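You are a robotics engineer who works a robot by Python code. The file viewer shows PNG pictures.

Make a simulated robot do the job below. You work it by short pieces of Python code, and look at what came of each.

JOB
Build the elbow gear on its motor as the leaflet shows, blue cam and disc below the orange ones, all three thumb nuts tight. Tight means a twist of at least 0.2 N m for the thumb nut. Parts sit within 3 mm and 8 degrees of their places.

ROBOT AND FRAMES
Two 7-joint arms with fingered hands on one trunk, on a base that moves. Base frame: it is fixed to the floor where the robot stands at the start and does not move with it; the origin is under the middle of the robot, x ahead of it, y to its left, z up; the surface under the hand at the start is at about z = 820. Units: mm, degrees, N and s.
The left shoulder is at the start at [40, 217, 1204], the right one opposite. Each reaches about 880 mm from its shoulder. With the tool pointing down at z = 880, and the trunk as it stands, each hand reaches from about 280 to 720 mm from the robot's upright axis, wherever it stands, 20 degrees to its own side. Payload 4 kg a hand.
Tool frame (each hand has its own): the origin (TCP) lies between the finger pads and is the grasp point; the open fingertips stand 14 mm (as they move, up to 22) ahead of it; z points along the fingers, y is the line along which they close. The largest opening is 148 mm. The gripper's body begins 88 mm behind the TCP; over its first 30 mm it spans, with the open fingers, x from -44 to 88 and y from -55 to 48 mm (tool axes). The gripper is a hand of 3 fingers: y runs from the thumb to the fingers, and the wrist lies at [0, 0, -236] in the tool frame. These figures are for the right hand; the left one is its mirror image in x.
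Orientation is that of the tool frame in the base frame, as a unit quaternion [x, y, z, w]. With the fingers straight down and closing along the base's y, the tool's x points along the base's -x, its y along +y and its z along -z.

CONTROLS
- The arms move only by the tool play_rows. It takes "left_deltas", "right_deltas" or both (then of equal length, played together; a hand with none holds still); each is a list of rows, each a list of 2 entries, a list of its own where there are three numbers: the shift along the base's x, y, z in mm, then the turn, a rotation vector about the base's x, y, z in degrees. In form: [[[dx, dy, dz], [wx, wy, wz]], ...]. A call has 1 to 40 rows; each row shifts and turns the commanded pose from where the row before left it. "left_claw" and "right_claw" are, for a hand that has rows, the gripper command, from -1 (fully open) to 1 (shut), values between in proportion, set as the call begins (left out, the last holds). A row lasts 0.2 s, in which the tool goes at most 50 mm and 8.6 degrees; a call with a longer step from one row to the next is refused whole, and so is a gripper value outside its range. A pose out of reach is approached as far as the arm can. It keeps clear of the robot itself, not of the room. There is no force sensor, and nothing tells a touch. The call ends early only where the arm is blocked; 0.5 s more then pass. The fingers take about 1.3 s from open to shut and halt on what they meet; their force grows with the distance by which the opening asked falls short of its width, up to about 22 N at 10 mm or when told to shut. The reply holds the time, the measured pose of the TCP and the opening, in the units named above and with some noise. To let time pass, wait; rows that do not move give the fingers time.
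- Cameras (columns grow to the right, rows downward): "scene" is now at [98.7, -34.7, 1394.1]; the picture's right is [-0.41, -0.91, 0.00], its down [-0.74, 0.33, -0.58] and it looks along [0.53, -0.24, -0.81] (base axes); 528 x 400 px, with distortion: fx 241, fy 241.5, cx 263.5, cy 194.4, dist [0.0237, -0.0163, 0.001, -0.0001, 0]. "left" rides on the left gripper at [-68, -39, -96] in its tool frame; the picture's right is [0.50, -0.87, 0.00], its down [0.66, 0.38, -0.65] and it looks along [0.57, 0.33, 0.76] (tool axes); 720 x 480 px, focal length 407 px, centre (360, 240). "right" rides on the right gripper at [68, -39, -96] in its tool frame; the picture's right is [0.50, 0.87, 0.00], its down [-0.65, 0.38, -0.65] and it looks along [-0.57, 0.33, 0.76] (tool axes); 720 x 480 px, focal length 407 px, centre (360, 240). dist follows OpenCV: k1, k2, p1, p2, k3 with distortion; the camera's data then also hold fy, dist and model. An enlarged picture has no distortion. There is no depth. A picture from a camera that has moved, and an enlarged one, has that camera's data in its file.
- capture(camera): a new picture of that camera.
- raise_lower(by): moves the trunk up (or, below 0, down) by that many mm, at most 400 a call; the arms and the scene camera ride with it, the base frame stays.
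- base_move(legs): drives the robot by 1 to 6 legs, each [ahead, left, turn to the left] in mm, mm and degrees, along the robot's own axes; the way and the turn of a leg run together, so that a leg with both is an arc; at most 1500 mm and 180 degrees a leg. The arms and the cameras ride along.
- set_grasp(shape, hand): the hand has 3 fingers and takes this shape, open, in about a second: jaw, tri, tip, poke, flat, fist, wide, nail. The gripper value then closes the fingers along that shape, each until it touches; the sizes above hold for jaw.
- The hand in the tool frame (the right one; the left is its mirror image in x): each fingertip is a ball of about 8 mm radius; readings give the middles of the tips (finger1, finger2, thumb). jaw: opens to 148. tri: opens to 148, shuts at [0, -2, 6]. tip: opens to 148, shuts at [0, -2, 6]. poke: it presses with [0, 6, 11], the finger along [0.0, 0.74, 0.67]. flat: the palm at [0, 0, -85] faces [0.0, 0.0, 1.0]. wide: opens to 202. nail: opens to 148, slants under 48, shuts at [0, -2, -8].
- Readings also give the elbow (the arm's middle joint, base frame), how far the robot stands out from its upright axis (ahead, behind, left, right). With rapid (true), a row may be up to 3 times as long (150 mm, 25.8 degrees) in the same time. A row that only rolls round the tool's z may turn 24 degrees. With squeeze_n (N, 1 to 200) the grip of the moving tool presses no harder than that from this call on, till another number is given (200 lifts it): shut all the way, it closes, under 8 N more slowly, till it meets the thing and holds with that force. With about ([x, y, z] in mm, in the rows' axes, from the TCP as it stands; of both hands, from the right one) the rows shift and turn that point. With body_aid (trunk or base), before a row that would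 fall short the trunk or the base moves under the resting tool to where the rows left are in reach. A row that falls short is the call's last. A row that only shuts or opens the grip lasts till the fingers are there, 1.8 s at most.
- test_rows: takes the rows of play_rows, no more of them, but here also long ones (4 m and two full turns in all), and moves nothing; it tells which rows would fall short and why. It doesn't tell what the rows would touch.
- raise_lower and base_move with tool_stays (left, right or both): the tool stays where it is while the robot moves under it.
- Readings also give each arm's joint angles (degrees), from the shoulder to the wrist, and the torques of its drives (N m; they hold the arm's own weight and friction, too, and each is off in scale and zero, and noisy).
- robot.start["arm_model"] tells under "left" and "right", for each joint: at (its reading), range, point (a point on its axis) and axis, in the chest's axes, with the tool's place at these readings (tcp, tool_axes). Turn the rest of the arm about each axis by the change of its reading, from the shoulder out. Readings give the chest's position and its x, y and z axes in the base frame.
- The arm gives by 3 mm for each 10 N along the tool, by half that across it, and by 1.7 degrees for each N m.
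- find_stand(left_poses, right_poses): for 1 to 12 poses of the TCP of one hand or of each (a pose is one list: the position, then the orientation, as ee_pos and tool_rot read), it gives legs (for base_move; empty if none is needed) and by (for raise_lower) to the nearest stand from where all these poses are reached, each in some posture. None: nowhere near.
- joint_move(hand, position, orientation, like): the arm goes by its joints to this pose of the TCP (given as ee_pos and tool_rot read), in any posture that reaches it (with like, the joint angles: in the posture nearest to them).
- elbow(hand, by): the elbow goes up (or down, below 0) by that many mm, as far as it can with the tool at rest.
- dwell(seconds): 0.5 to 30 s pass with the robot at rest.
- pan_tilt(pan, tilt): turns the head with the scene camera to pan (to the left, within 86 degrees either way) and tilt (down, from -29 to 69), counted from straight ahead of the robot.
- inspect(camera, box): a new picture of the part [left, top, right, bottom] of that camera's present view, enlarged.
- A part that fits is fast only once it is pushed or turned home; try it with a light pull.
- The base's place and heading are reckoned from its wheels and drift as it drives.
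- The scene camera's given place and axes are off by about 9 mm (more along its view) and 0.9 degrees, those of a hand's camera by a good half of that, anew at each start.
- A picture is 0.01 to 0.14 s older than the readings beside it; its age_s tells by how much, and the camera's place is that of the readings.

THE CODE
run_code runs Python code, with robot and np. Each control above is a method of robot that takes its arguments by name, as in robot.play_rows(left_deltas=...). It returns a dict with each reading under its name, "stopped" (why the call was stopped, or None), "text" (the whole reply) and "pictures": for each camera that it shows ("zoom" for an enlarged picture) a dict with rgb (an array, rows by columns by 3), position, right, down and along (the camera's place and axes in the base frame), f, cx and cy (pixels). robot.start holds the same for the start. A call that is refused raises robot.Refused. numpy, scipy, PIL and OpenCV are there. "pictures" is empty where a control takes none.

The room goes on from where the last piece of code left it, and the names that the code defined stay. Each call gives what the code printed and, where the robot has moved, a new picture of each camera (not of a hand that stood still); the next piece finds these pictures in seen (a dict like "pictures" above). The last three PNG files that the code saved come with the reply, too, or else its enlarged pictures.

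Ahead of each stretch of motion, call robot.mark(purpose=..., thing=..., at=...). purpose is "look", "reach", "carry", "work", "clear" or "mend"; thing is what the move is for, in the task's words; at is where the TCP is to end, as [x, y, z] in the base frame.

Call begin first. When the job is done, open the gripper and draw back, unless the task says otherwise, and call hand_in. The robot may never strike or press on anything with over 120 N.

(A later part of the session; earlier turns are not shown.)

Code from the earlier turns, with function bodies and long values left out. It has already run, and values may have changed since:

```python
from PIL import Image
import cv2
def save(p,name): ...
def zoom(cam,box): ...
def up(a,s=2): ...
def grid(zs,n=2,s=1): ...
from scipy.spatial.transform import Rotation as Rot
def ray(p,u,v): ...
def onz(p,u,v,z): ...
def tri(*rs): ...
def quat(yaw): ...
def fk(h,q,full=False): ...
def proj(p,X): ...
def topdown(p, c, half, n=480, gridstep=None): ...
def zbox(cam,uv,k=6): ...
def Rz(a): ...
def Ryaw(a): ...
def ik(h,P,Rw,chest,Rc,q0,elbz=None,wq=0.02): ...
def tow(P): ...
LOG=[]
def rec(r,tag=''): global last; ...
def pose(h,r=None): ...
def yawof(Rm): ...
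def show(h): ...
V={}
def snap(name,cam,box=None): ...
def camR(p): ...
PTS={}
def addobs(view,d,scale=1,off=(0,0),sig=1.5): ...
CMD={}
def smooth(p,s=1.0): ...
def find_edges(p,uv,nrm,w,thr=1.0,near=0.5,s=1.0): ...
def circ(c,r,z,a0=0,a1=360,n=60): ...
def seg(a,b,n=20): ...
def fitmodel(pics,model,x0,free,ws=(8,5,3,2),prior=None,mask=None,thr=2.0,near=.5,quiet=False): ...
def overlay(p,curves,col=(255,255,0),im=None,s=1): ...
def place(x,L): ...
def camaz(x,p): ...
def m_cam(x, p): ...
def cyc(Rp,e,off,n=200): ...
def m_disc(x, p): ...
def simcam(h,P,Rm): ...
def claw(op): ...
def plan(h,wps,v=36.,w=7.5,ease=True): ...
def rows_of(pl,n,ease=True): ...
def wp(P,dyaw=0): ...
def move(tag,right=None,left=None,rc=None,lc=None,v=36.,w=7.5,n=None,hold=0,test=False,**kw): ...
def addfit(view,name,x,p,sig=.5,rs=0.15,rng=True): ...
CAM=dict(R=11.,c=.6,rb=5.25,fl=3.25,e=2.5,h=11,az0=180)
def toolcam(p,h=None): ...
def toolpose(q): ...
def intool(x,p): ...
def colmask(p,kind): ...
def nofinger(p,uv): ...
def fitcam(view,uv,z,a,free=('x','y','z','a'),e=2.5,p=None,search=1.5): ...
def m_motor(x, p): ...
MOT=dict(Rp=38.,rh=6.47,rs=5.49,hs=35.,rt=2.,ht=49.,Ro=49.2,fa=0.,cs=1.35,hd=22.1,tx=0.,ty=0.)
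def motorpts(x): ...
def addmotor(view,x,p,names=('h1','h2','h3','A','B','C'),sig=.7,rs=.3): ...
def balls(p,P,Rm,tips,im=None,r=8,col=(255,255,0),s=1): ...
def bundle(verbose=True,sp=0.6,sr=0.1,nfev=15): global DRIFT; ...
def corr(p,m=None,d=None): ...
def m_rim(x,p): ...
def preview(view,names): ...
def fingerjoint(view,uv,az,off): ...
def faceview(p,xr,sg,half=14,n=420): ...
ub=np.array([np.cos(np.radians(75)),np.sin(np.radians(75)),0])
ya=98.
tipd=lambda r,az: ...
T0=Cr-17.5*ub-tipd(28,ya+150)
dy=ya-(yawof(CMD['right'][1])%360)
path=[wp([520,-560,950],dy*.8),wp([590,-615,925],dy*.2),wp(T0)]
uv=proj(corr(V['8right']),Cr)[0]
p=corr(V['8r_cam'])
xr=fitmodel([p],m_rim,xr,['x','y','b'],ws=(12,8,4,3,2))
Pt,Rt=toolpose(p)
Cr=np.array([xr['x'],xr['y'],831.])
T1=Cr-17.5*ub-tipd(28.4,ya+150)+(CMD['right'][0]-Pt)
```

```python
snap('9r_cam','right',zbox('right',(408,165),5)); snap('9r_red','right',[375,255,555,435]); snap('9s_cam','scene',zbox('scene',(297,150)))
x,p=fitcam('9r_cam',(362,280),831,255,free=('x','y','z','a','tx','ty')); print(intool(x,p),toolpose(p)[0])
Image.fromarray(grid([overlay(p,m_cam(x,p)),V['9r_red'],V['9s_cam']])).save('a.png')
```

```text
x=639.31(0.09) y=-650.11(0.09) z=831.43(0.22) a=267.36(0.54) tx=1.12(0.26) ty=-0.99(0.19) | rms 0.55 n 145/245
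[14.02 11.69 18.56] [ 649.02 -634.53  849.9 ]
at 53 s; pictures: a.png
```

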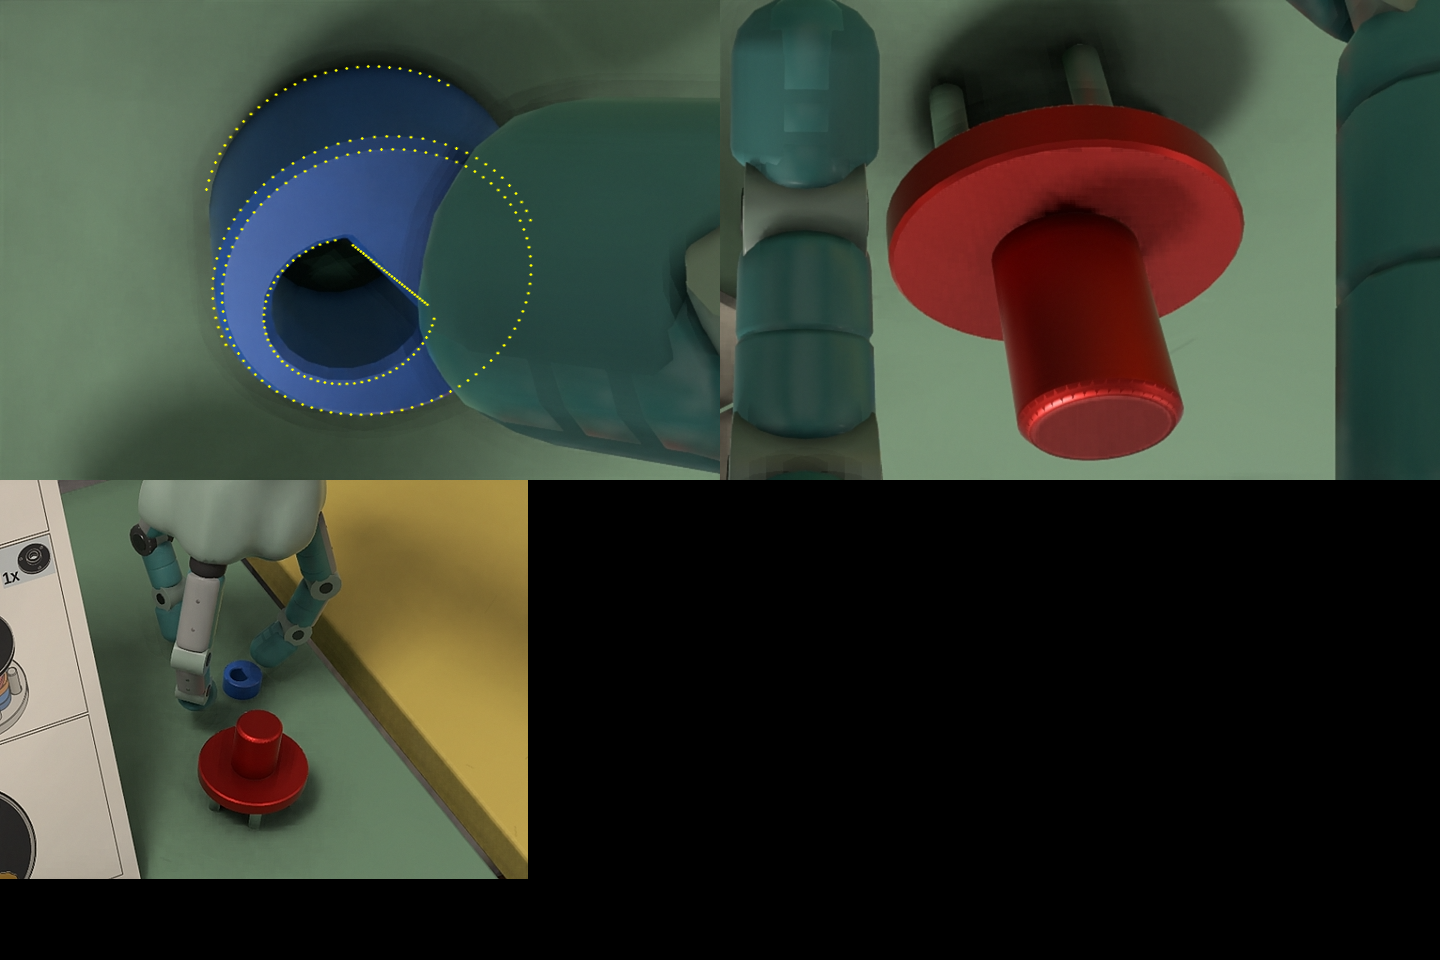

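```python
x,p=fitcam('9r_cam',(372,280),831,270); Pt,Rt=toolpose(p)
OFF={'right':np.array([.9,1.1,0])}
d=np.array([x['x'],x['y'],x['z']])-(Pt+Rt@OFF['right']); T=CMD['right'][0]+[d[0],d[1],0]; print(d,T)
robot.mark(purpose='mend',thing='blue cam',at=[T[0],T[1],832])
r=move('around cam',right=[wp([T[0],T[1],846]),wp([T[0],T[1],832.2])],v=7,rc=claw(33))
print(r['right_joint torques'],LOG[-2][1]['right_joint torques'])
snap('10r_cam','right',[290,165,440,275]); x,p=fitcam('10r_cam',(360,210),831,270); print(intool(x,p))
Image.fromarray(overlay(p,m_cam(x,p))).save('a.png')
```

```text
x=638.98(0.06) y=-649.97(0.05) z=830.81(0.14) a=269.30(0.56) | rms 0.44 n 160/245
[ -9.08 -14.39 -19.1 ] [ 640.41 -649.72  849.5 ]
right [ 640.6 -648.9  834.8] yaw 97.87 z axis [ 0.25 -0.06] open 33.3 q [77.0, 38.9, -90.5, 52.7, -120.2, 91.6, -28.2] elbow [362.3, -653.2, 1134.4] t 54.4
   cmd [ 640.41 -649.72  832.2 ] yaw 98.00 err [0.19 0.82 2.6 ] tips [[20.9, 11.9, 6.1], [-20.9, 11.9, 5.8], [0.0, -24.4, 6.2]]
["right joints allow a turn about the tool's z of: [210.0, -140.0]"]
[18.05, 1.24, 2.38, 0.55, 0.02, -0.12, -0.05] [23.4, 1.53, 3.11, 0.41, -0.04, 0.03, 0.03]
x=639.48(0.03) y=-650.01(0.04) z=830.64(0.08) a=262.20(0.37) | rms 0.35 n 224/245
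[1.24 0.4  3.2 ]
at 54 s; pictures: scene, right, a.png
```

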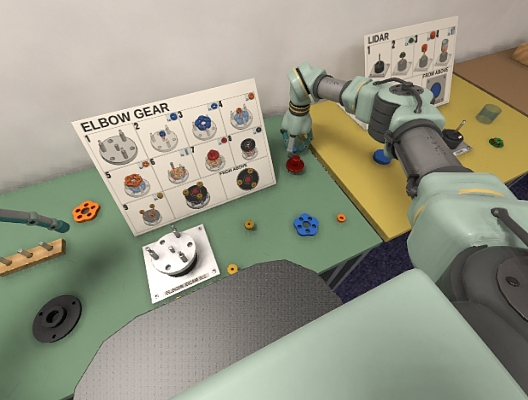

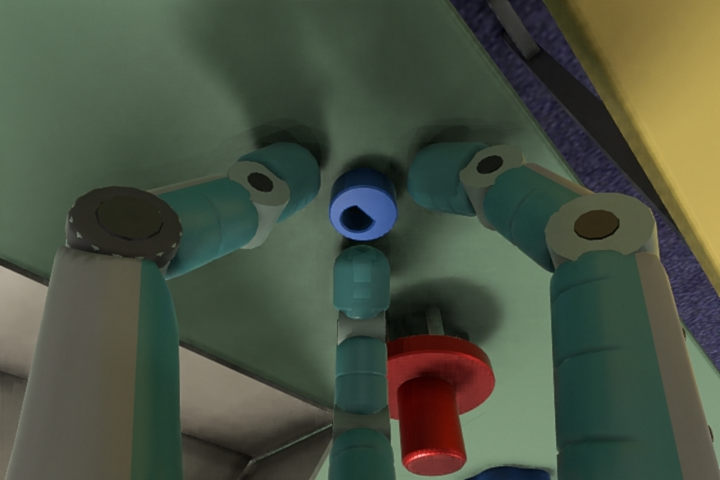

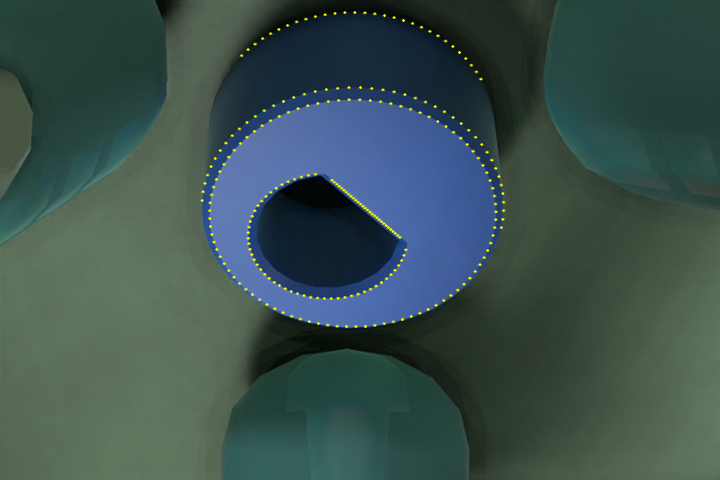

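```python
r=move('grip cam 2',right=[wp(CMD['right'][0]+[0,0,.5])],n=1,hold=5,rc=claw(10),squeeze_n=4)
print(r['right_joint torques'])
def camlook(name,a,uv=(362,215),e=2.5):
    snap(name,'right',[290,165,440,275]); P,Rm=toolpose(corr(V[name]))
    x,p=fitcam(name,uv,P[2]-3.2,a,free=('x','y','z','a','tx','ty'),e=e); print('in tool',intool(x,p),'tool',toolpose(p)[0]); return x,p
x,p=camlook('11r_cam',262.2)
Image.fromarray(overlay(p,m_cam(x,p))).save('a.png')
```

```text
right [ 640.9 -648.7  833.2] yaw 97.87 z axis [ 0.33 -0.14] open 23.6 q [77.0, 38.8, -90.4, 52.4, -120.1, 91.4, -28.4] elbow [363.7, -650.8, 1135.9] t 55.9
   cmd [ 640.41 -649.72  832.7 ] yaw 98.00 err [0.49 1.02 0.5 ] tips [[14.7, 8.5, 5.0], [-14.5, 7.8, 5.8], [-0.2, -16.6, 4.8]]
["right joints allow a turn about the tool's z of: [210.0, -140.0]"]
[18.67, 3.61, 1.92, 0.26, -0.06, 0.39, 0.0]
x=640.61(0.10) y=-651.23(0.11) z=829.75(0.27) a=267.04(1.90) tx=-1.45(0.78) ty=-1.90(1.33) | rms 0.51 n 41/245
in tool [1.43 0.64 3.22] tool [ 641.03 -649.72  832.98]
at 56 s; pictures: scene, right, a.png
```

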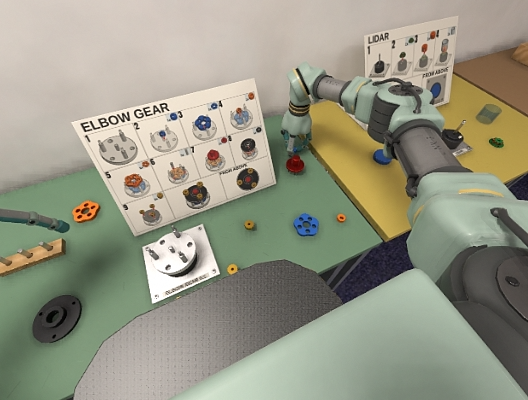

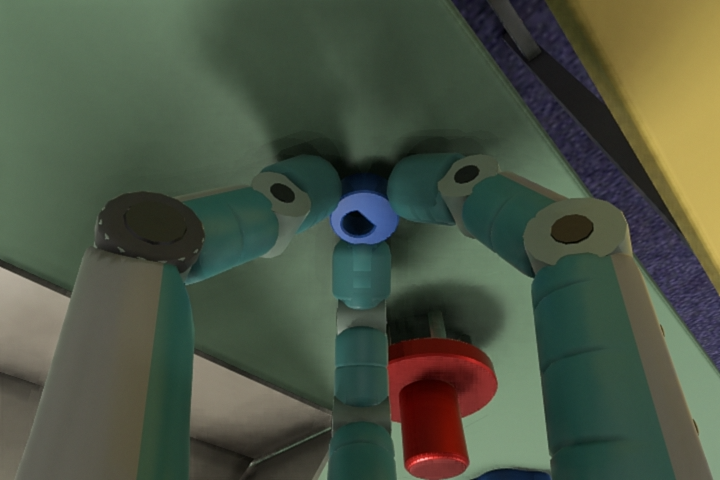

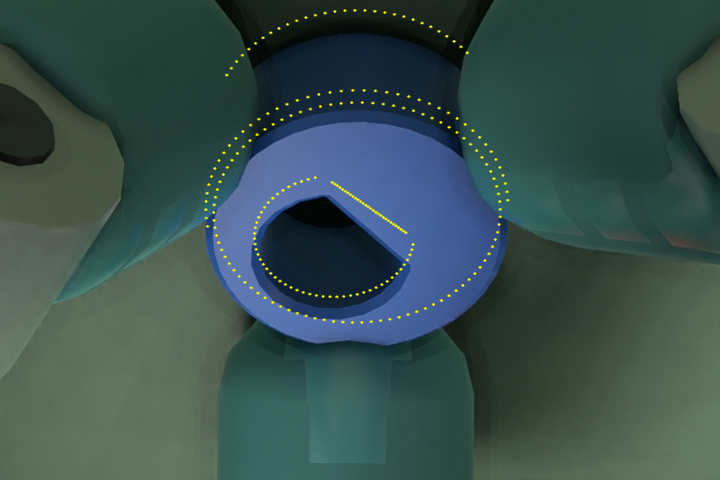

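```python
def gradmap(p):
    if '_g' not in p:
        im=smooth(p,1.5); gx=cv2.Sobel(im,cv2.CV_32F,1,0,ksize=3)/4; gy=cv2.Sobel(im,cv2.CV_32F,0,1,ksize=3)/4; p['_g']=(gx,gy)
    return p['_g']
def coarse(p,model,x,rng=40,step=2,mask=nofinger,angles=(0,)):
    gx,gy=gradmap(p); H,W=gx.shape[:2]; best=(-1,)
    fm=colmask(p,'finger') if mask is not None else np.zeros((H,W),bool)
    for da in angles:
        y=dict(x); y['a']=x['a']+da
        uv=[proj(p,c) for c in model(y,p)]; tg=np.vstack([np.gradient(u,axis=0) for u in uv]); uv=np.vstack(uv); tg/=np.linalg.norm(tg,axis=1)[:,None]+1e-9; n=np.stack([tg[:,1],-tg[:,0]],1)
        for du in range(-rng,rng+1,step):
            dv=np.arange(-rng,rng+1,step); u=np.round(uv[:,0]+du).astype(int)[None]+0*dv[:,None]; v=np.round(uv[:,1]).astype(int)[None]+dv[:,None]
            ok=(u>=0)&(u<W)&(v>=0)&(v<H); u=np.clip(u,0,W-1); v=np.clip(v,0,H-1)
            g=np.linalg.norm(gx[v,u]*n[None,:,0,None]+gy[v,u]*n[None,:,1,None],axis=2); s=(np.minimum(g,5)*ok*~fm[v,u]).sum(1); i=s.argmax()
            if s[i]>best[0]: best=(s[i],du,dv[i],da)
    y=dict(x); c=proj(p,np.array([x['x'],x['y'],x['z']]))[0]; y['x'],y['y'],_=onz(p,c[0]+best[1],c[1]+best[2],x['z']); y['a']=x['a']+best[3]; return y
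def fitcam(view,uv,z,a,free=('x','y','z','a'),e=2.5,p=None,angles=(-12,-6,0,6,12)):
    p=p or corr(V[view]); x=dict(CAM,tx=0.,ty=0.,z=z,a=a,e=e); x['x'],x['y'],_=onz(p,*uv,z)
    x['az0']=camaz(x,p); k=dict(mask=nofinger); x=coarse(p,m_cam,x,angles=angles); x['az0']=camaz(x,p)
    x=fitmodel([p],m_cam,x,['x','y','z','a'],ws=(6,5,4),quiet=True,**k); x=fitmodel([p],m_cam,x,list(free),ws=(4,3,2),**k)
    return x,p
x,p=fitcam('11r_cam',(362,215),830,262,free=('x','y','z','a','tx','ty')); print(intool(x,p)); ims=[overlay(p,m_cam(x,p))]
r=move('test lift',right=[wp(CMD['right'][0]+[0,0,5])],n=2)
print(r['right_joint torques'])
x,p=camlook('12r_cam',262.2); ims.append(overlay(p,m_cam(x,p)))
Image.fromarray(grid(ims)).save('a.png')
```

```text
x=639.98(0.04) y=-650.40(0.05) z=831.04(0.09) a=261.17(0.35) tx=0.10(0.15) ty=-0.07(0.17) | rms 0.25 n 163/245
[0.53 1.15 1.94]
right [ 641.1 -650.1  836.2] yaw 97.95 z axis [-0.24 -0.1 ] open 22.9 q [77.4, 38.8, -90.7, 52.5, -120.2, 92.1, -28.6] elbow [361.7, -650.0, 1138.1] t 57.0
   cmd [ 640.41 -649.72  837.7 ] yaw 98.00 err [ 0.69 -0.38 -1.5 ] tips [[14.7, 8.5, 5.0], [-14.5, 7.8, 5.8], [-0.2, -16.6, 4.8]]
["right joints allow a turn about the tool's z of: [220.0, -140.0]"]
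[23.08, 3.18, 2.82, 0.38, -0.08, 0.05, 0.04]
x=638.80(0.04) y=-650.60(0.05) z=834.75(0.09) a=261.29(0.35) tx=-0.10(0.15) ty=0.91(0.17) | rms 0.23 n 164/245
in tool [0.55 1.1  1.99] tool [ 639.82 -649.9   836.73]
at 57 s; pictures: scene, a.png
```

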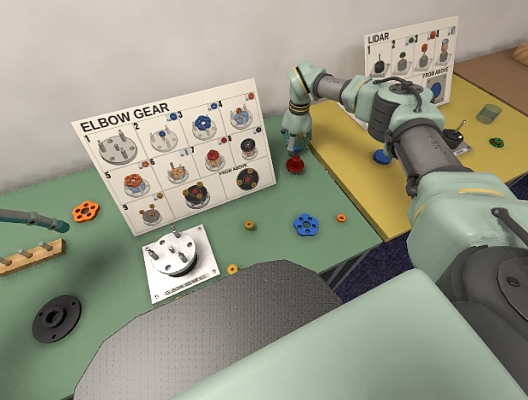

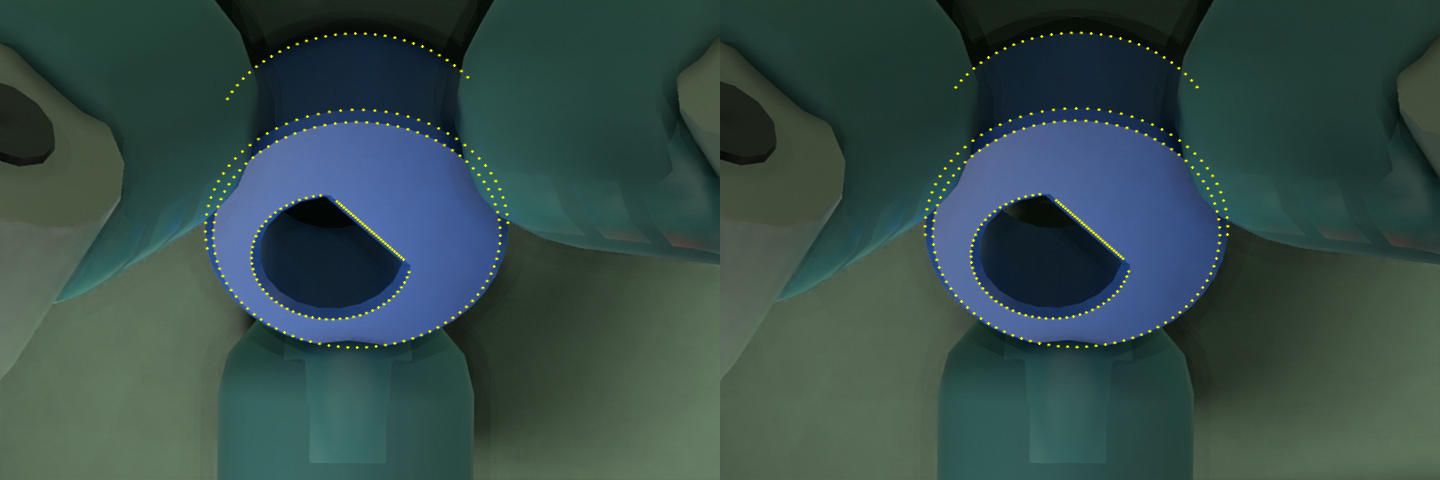

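```python
r=rec(robot.dwell(seconds=3),'dwell'); show('right'); print(r['right_fingertips'])
x,p=camlook('13r_cam',262.2)
```

```text
right [ 641.  -650.1  836.4] yaw 97.95 z axis [-0.24 -0.1 ] open 20.5 q [77.4, 38.8, -90.7, 52.6, -120.2, 92.1, -28.5] elbow [361.7, -650.0, 1138.1] t 60.0
[[15.1, 9.3, 4.7], [-14.5, 9.0, 5.8], [-0.2, -16.6, 4.8]]
x=638.21(0.04) y=-650.87(0.05) z=834.15(0.09) a=262.05(0.37) tx=-0.31(0.15) ty=-0.61(0.18) | rms 0.29 n 167/245
in tool [0.83 1.64 2.77] tool [ 639.73 -649.81  836.91]
at 60 s; pictures: scene, 176_zoom.png
```

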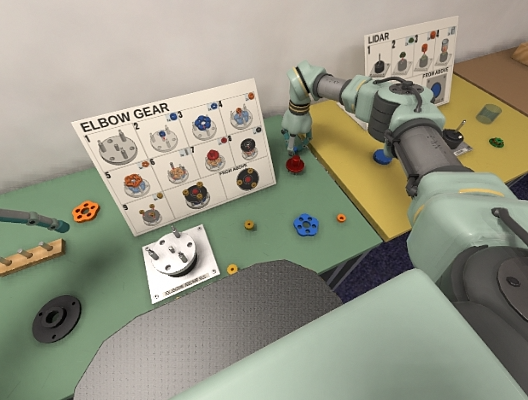

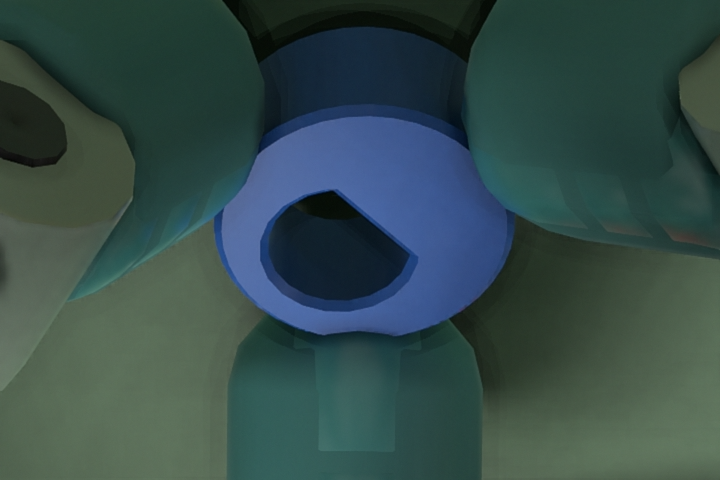

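```python
r=rec(robot.dwell(seconds=3),'dwell'); show('right'); print(r['right_fingertips'])
x,p=camlook('14r_cam',262.2)
Image.fromarray(grid([V['12r_cam'],V['13r_cam'],V['14r_cam']])).save('a.png')
```

```text
right [ 641.  -650.1  836.4] yaw 97.95 z axis [-0.24 -0.1 ] open 20.1 q [77.4, 38.8, -90.7, 52.6, -120.2, 92.1, -28.5] elbow [361.7, -650.0, 1138.1] t 63.0
[[15.1, 9.3, 4.7], [-15.3, 8.6, 5.6], [-0.3, -17.8, 6.3]]
x=638.63(0.04) y=-650.90(0.05) z=834.21(0.09) a=261.48(0.36) tx=1.11(0.15) ty=1.02(0.17) | rms 0.21 n 164/245
in tool [0.82 1.22 2.71] tool [ 639.73 -649.91  836.91]
at 63 s; pictures: scene, a.png
```

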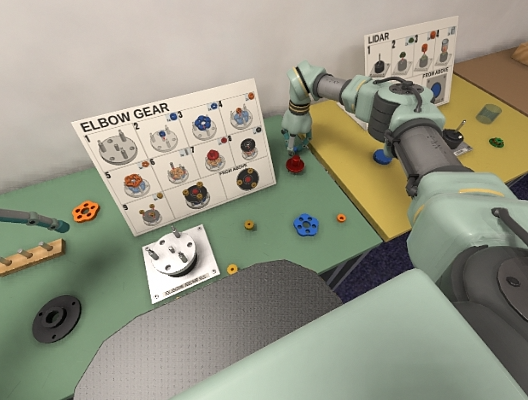

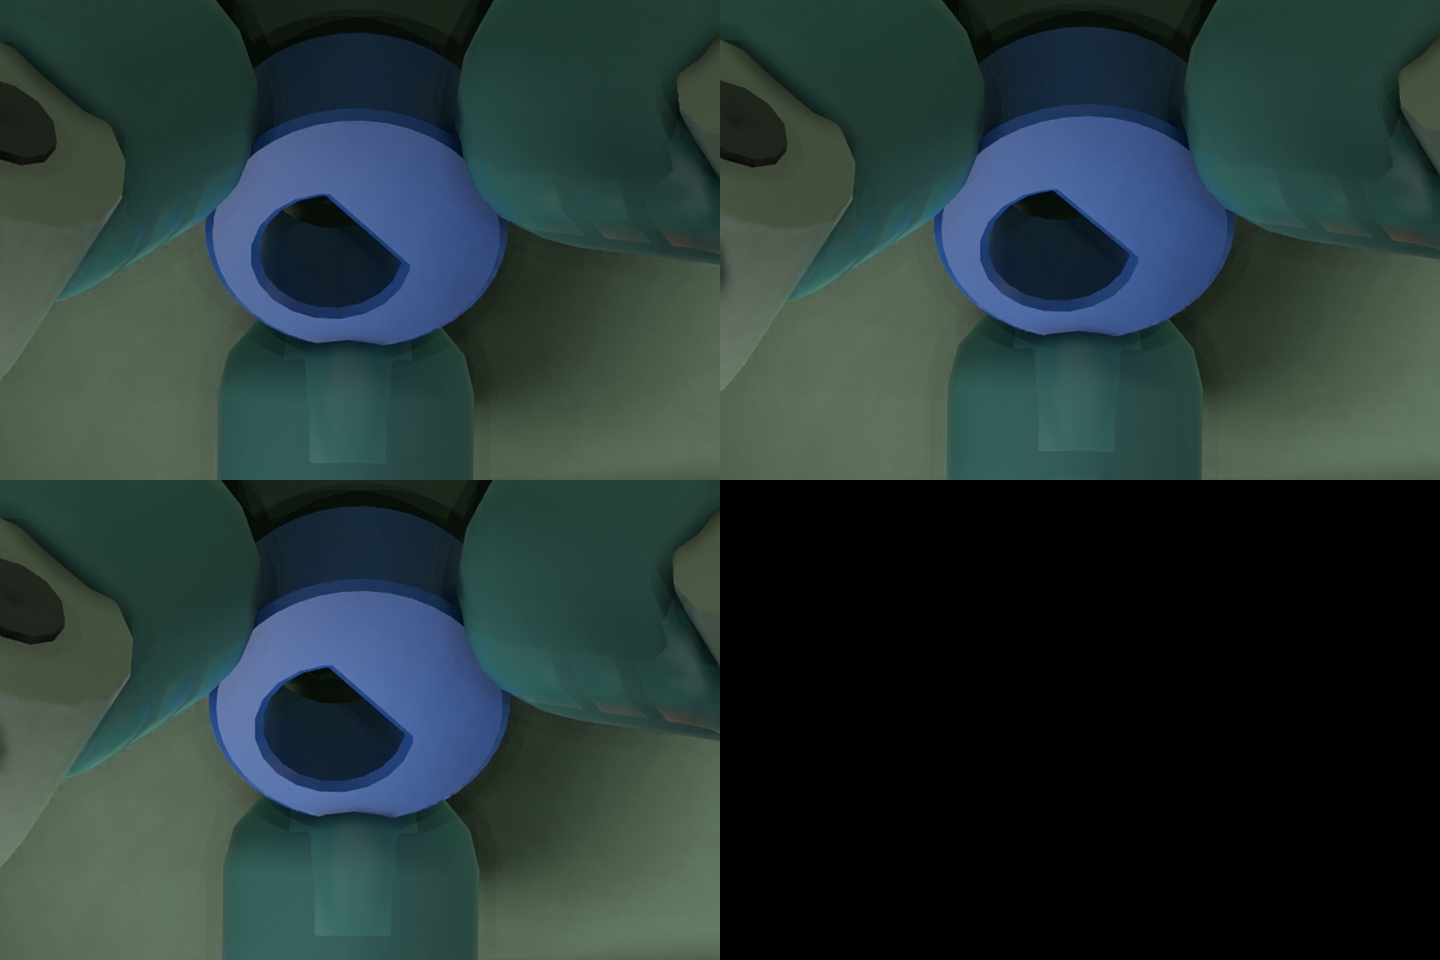

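```python
HELD=intool(x,p); a_rel=x['a']-yawof(toolpose(p)[1])
M0=np.mean([PTS[n] for n in ('h1','h2','h3')],0); AZ=262.7
ya=AZ-a_rel; tgt=M0[:2]+2.5*tipd(1,AZ)[:2]-(Ryaw(ya)@HELD)[:2]; print(M0,ya,tgt)
P=CMD['right'][0]; dy=ya-yawof(CMD['right'][1])
robot.mark(purpose='carry',thing='blue cam',at=[*tgt,950])
path=[wp(P+[0,0,30]),wp([628,-642,903]),wp([520,-560,935]),wp([478,-300,956],dy),wp([tgt[0]+2,tgt[1]-25,956]),wp([*tgt,950])]
r=move('carry bcam',right=path,v=27)
snap('15right','right'); snap('15left','left'); snap('15scene','scene')
Image.fromarray(grid([V['15left']])).save('a.png')
```

```text
[ 472.38 -180.74  881.63] 99.17248122460435 [ 473.14 -182.21]
right [ 473.9 -181.5  949.5] yaw 99.24 z axis [-0.09  0.07] open 20.5 q [83.3, 5.7, -85.4, 107.3, -134.9, 117.5, 44.9] elbow [457.7, -462.0, 1162.3] t 68.6
   cmd [ 473.14 -182.21  950.  ] yaw 99.17 err [ 0.76  0.71 -0.5 ] tips [[15.2, 8.2, 5.0], [-15.3, 8.6, 5.6], [-0.3, -17.8, 6.3]]
["right joints allow a turn about the tool's z of: [150.0, -230.0]"]
at 69 s; pictures: scene, right, a.png
```

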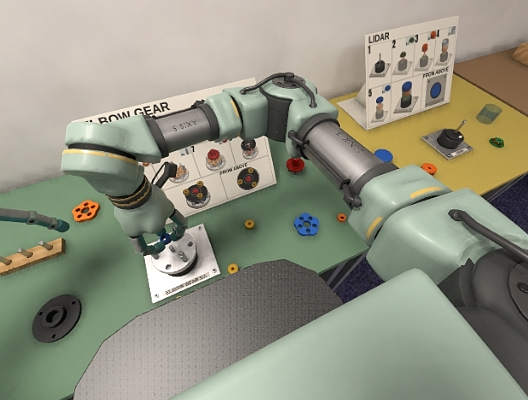

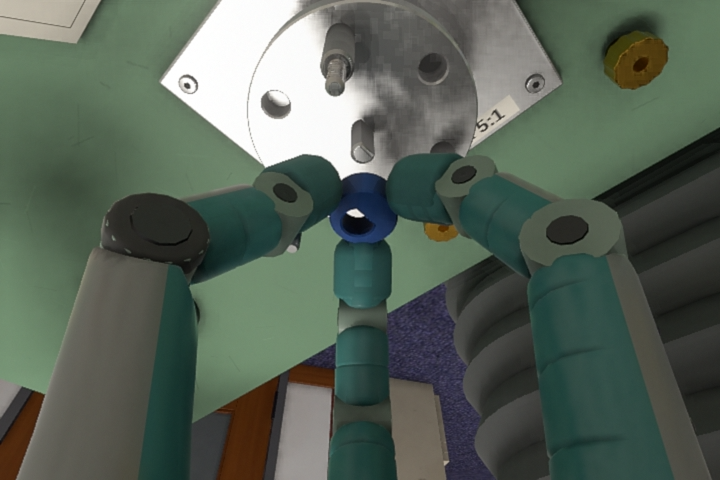

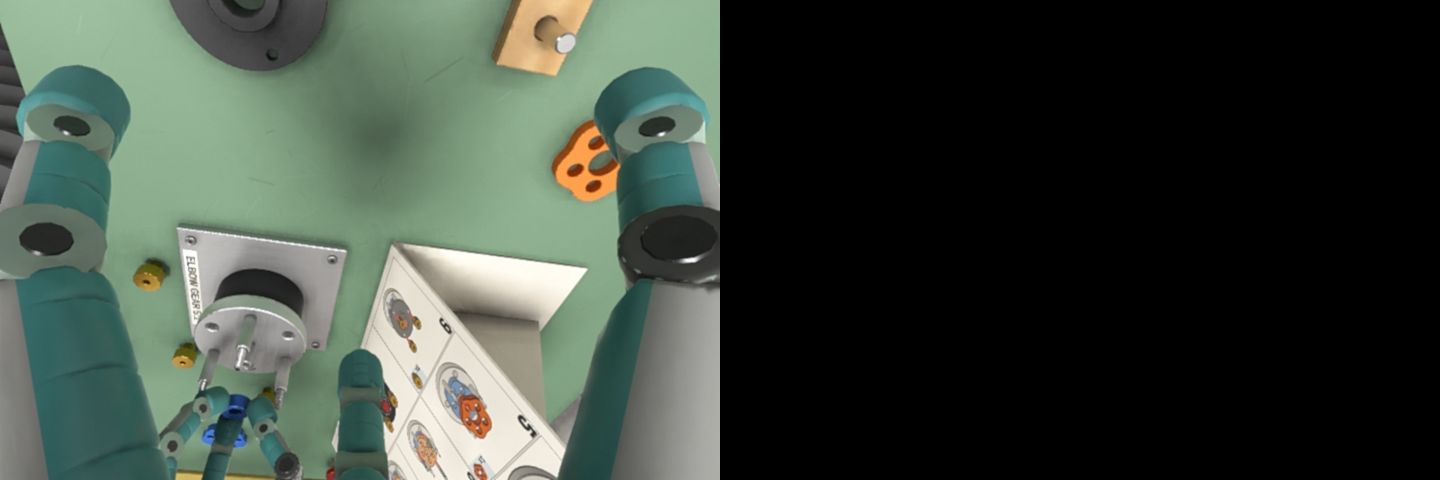

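```python
def frame(x): return np.array([x['x'],x['y'],x['z']]),Rot.from_rotvec(np.radians([x.get('tx',0),x.get('ty',0),0])).as_matrix()@Rz(x['a'])
def fitmotor(views,parts='hsbo',mask=nofinger,model=None,thr=.8,ws=(5,3,2,2)):
    ps=[corr(V[v]) for v in views]; model=model or m_motor
    x=dict(MOT,x=M0[0],y=M0[1],z=M0[2],a=AZ,parts=parts)
    x=coarse(ps[0],model,x,rng=24,step=1)
    pr=dict(tx=(0,.15),ty=(0,.15))
    x=fitmodel(ps,model,x,['x','y','z','a'],ws=ws[:2],mask=mask,thr=thr,quiet=True,prior=dict(z=(M0[2],.3)))
    x=fitmodel(ps,model,x,['x','y','z','a','tx','ty'],ws=ws[2:],mask=mask,thr=thr,prior=pr)
    return x,ps
def rel(xpart,xm,local=(0,0,0)):
    """a point of the part and its turn, relative to the motor, in base-like axes"""
    Pm,Rm=frame(xm); Pp,Rp=frame(xpart); B=Rz(AZ)@Rm.T
    d=B@(Pp+Rp@np.array(local,float)-Pm); Rr=B@Rp; 
    return d,np.degrees(np.arctan2(Rr[1,0]-Rr[0,1],Rr[0,0]+Rr[1,1]))%360,np.degrees([-Rr[1,2],Rr[0,2]])
snap('15r_motor','right',[235,0,490,170]); 
xm,ps=fitmotor(['15r_motor'],'hsbotd')
x,p=camlook('15r_cam',262.7)
print('bore bottom',rel(x,xm,(-2.5,0,-11)))
snap('15l_cam','left',[165,330,315,430]); snap('15s_cam','scene',zbox('scene',(170,250)))
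q=corr(V['15l_cam']); s=corr(V['15s_cam']); x1=dict(x); x1['az0']=camaz(x,q); x2=dict(x); x2['az0']=camaz(x,s)
Image.fromarray(grid([overlay(ps[0],m_motor(xm,ps[0])),overlay(p,m_cam(x,p)),overlay(q,m_motor(xm,q)+m_cam(x1,q)),overlay(s,m_motor(xm,s)+m_cam(x2,s))])).save('a.png')
```

```text
x=471.45(0.02) y=-181.18(0.02) z=881.46(0.06) a=262.69(0.03) tx=0.07(0.04) ty=-0.01(0.04) | rms 0.36 n 305/518
x=472.21(0.05) y=-182.05(0.06) z=945.64(0.10) a=264.47(0.49) tx=0.22(0.17) ty=1.01(0.20) | rms 0.42 n 166/245
in tool [0.11 1.14 2.78] tool [ 473.33 -181.76  948.42]
bore bottom (array([ 0.81,  1.73, 53.18]), np.float64(264.47893084553635), array([0.15, 1.02]))
at 69 s; pictures: a.png
```

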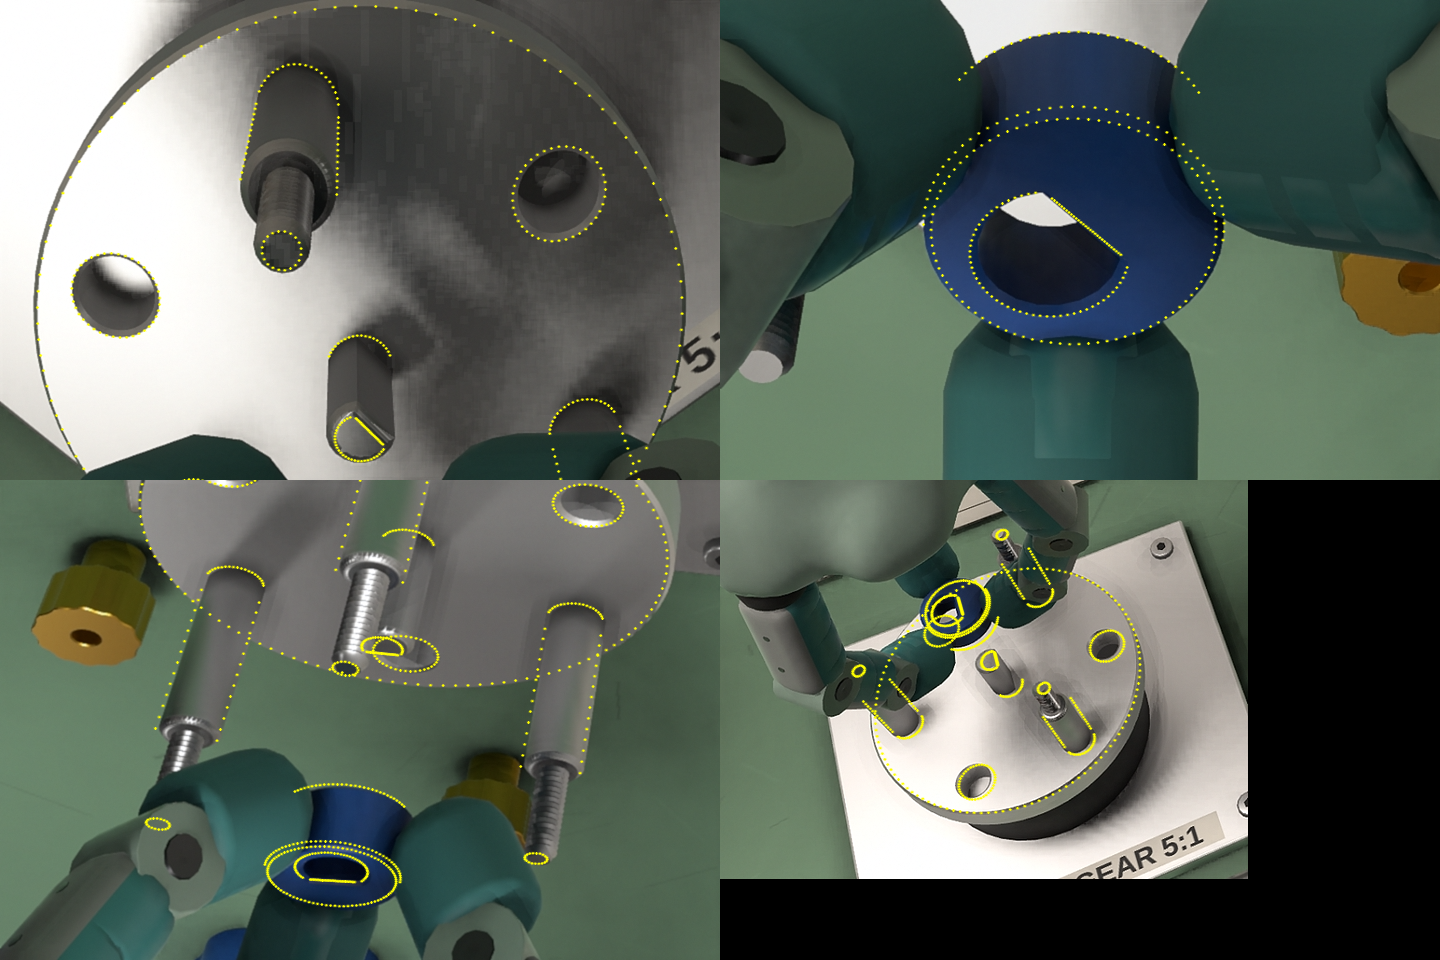

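```python
addmotor('15r_motor',xm,ps[0],names=('h1','h3','B'))
robot.mark(purpose='carry',thing='blue cam',at=list(CMD['right'][0]+[-.8,-1.7,-29]))
r=move('over shaft',right=[wp(CMD['right'][0]+[-.81,-1.73,-28.8],-1.6)],v=8)
snap('16right','right'); snap('16r_motor','right',[215,10,515,210])
xm,ps=fitmotor(['16r_motor'],'hsbot')
x,p=camlook('16r_cam',262.7)
print('bore bottom',rel(x,xm,(-2.5,0,-11)))
snap('16l_cam','left',[175,305,315,398]); snap('16s_cam','scene',zbox('scene',(170,250)))
q=corr(V['16l_cam']); s=corr(V['16s_cam']); x1=dict(x); x1['az0']=camaz(x,q); x2=dict(x); x2['az0']=camaz(x,s)
Image.fromarray(grid([overlay(ps[0],m_motor(xm,ps[0])),overlay(p,m_cam(x,p)),overlay(q,m_motor(xm,q)+m_cam(x1,q)),up(s['rgb'],1.2)])).save('a.png')
```

```text
right [ 470.9 -183.7  921.1] yaw 97.79 z axis [-0.4  -0.11] open 20.6 q [80.3, 6.0, -87.4, 107.2, -137.2, 115.7, 47.0] elbow [452.3, -464.9, 1146.4] t 70.4
   cmd [ 472.33 -183.94  921.2 ] yaw 97.57 err [-1.43  0.24 -0.1 ] tips [[15.3, 9.0, 4.5], [-15.3, 8.6, 5.6], [-0.3, -17.8, 6.3]]
["right joints allow a turn about the tool's z of: [140.0, -230.0]"]
x=470.83(0.02) y=-181.36(0.02) z=882.86(0.07) a=262.77(0.04) tx=-0.01(0.04) ty=-0.08(0.04) | rms 0.35 n 230/464
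x=468.81(0.04) y=-184.13(0.06) z=918.54(0.10) a=262.96(0.48) tx=0.23(0.16) ty=0.59(0.19) | rms 0.41 n 169/245
in tool [0.25 1.33 2.9 ] tool [ 470.11 -183.7   921.43]
bore bottom (array([-1.79, -0.25, 24.68]), np.float64(262.8939128286113), array([0.24, 0.67]))
at 70 s; pictures: scene, right, a.png
```

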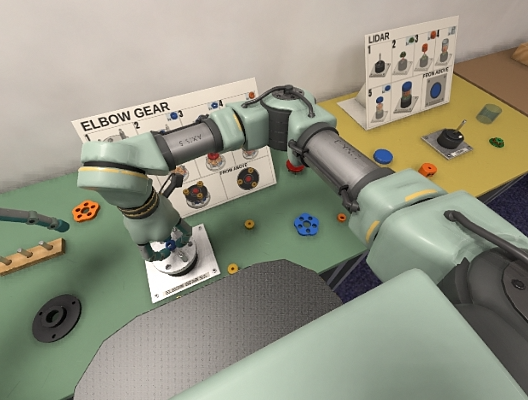

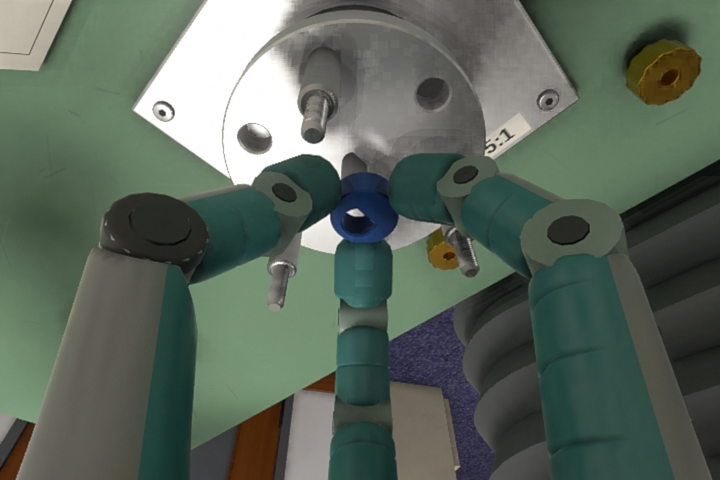

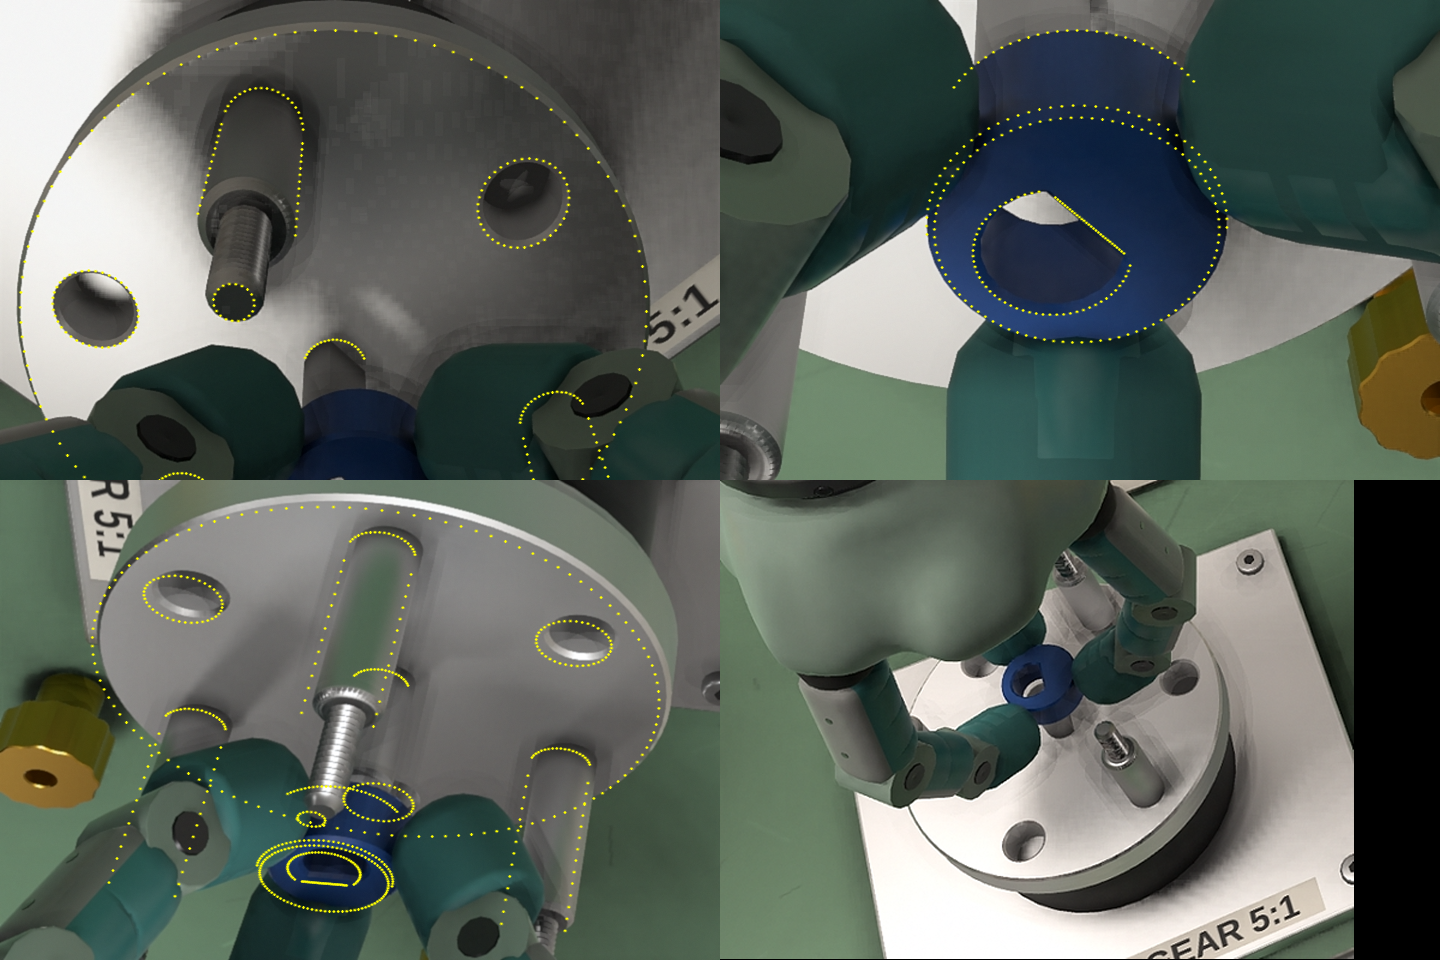

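```python
def camcheck(n,e=2.5,parts='hsbot',box=[215,10,515,210],model=None):
    global xm,ps,x,p
    snap(n+'r_motor','right',box); xm,ps=fitmotor([n+'r_motor'],parts,model=model)
    x,p=camlook(n+'r_cam',262.7,e=e); d=rel(x,xm,(-e,0,-11)); print('bore bottom',*d)
    return d
r=move('adjust',right=[wp(CMD['right'][0]+[1.7,.25,-1.5]),wp(CMD['right'][0]+[1.7,.25,-2.4])],n=3)
d=camcheck('17')
Image.fromarray(grid([overlay(ps[0],m_motor(xm,ps[0])),overlay(p,m_cam(x,p))])).save('a.png')
```

```text
right [ 473.8 -182.6  918.5] yaw 97.95 z axis [-0.41  0.05] open 20.8 q [80.1, 6.0, -87.6, 106.7, -137.3, 115.3, 46.7] elbow [450.8, -460.9, 1142.7] t 71.4
   cmd [ 474.03 -183.69  918.8 ] yaw 97.57 err [-0.23  1.09 -0.3 ] tips [[15.3, 9.0, 4.5], [-15.3, 8.6, 5.6], [-0.3, -17.8, 6.3]]
["right joints allow a turn about the tool's z of: [140.0, -230.0]"]
x=471.95(0.02) y=-181.12(0.02) z=882.23(0.06) a=262.71(0.04) tx=0.00(0.04) ty=-0.05(0.04) | rms 0.37 n 232/464
x=472.20(0.04) y=-183.78(0.06) z=915.23(0.10) a=260.85(0.47) tx=0.22(0.15) ty=0.63(0.19) | rms 0.40 n 163/245
in tool [0.21 1.24 2.86] tool [ 473.42 -183.41  918.08]
bore bottom [ 0.54 -0.15 22.  ] 260.84034841706364 [0.21 0.68]
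at 71 s; pictures: scene, a.png
```

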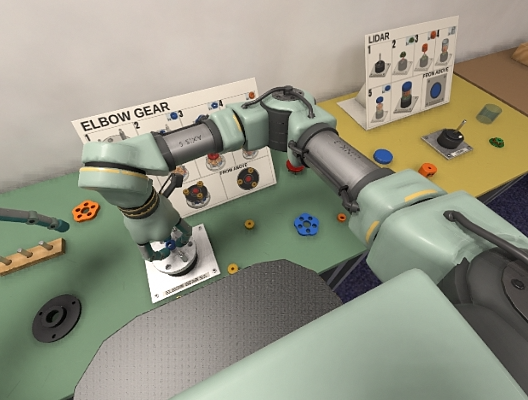

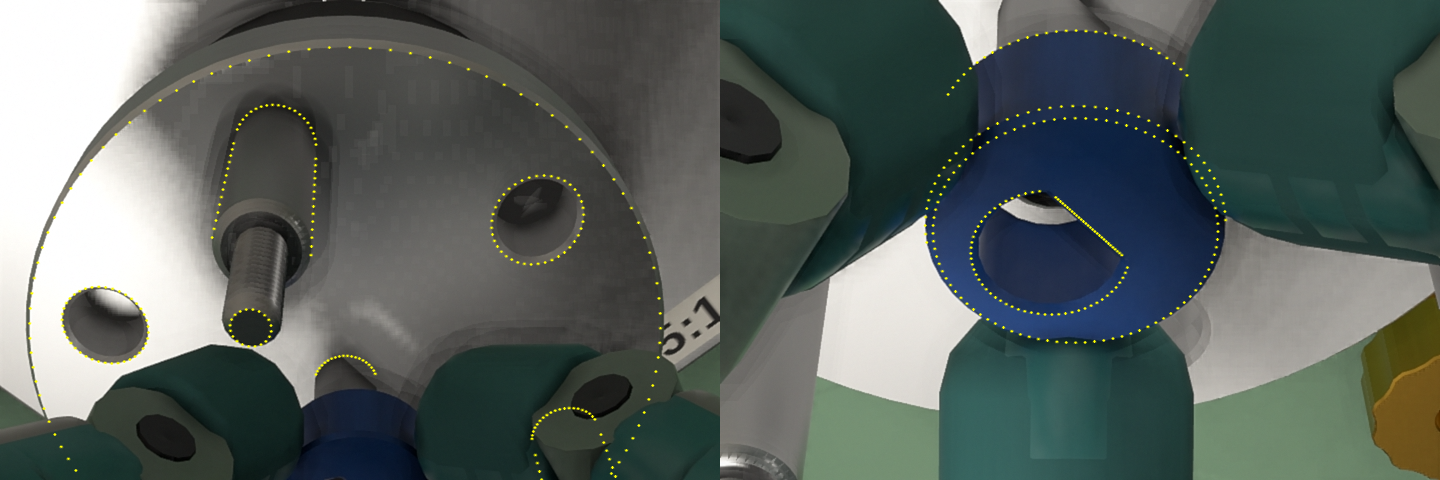

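```python
robot.mark(purpose='carry',thing='blue cam',at=list(CMD['right'][0]+[-.4,.1,-22]))
r=move('enter',right=[wp(CMD['right'][0]+[-.35,.1,-1.5],.9),wp(CMD['right'][0]+[-.35,.1,-6])],n=4)
print(r['right_joint torques'],LOG[-2][1]['right_joint torques'])
d=camcheck('18')
Image.fromarray(grid([overlay(ps[0],m_motor(xm,ps[0])),overlay(p,m_cam(x,p))])).save('a.png')
```

```text
right [ 472.4 -184.3  913.4] yaw 98.44 z axis [-0.56 -0.12] open 21.0 q [79.6, 6.0, -88.1, 106.5, -137.5, 114.8, 46.3] elbow [455.1, -464.1, 1137.3] t 72.4
   cmd [ 473.68 -183.59  912.8 ] yaw 98.47 err [-1.28 -0.71  0.6 ] tips [[15.3, 9.0, 4.5], [-15.0, 9.4, 5.2], [-0.5, -17.0, 4.7]]
["right joints allow a turn about the tool's z of: [140.0, -230.0]"]
[19.28, -0.48, 4.37, 0.62, -0.21, -0.11, -0.11] [19.48, -1.04, 4.0, 1.16, -0.1, -0.11, 0.07]
x=470.46(0.02) y=-181.06(0.02) z=882.48(0.06) a=262.76(0.04) tx=-0.03(0.04) ty=-0.09(0.04) | rms 0.33 n 209/464
x=470.21(0.05) y=-183.44(0.06) z=910.25(0.10) a=263.47(0.49) tx=-0.89(0.16) ty=-0.39(0.19) | rms 0.41 n 161/245
in tool [-0.06  1.48  2.68] tool [ 471.71 -183.28  912.92]
bore bottom [ 0.13 -0.07 16.74] 263.40670944021235 [-0.87 -0.3 ]
at 72 s; pictures: scene, right, a.png
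```

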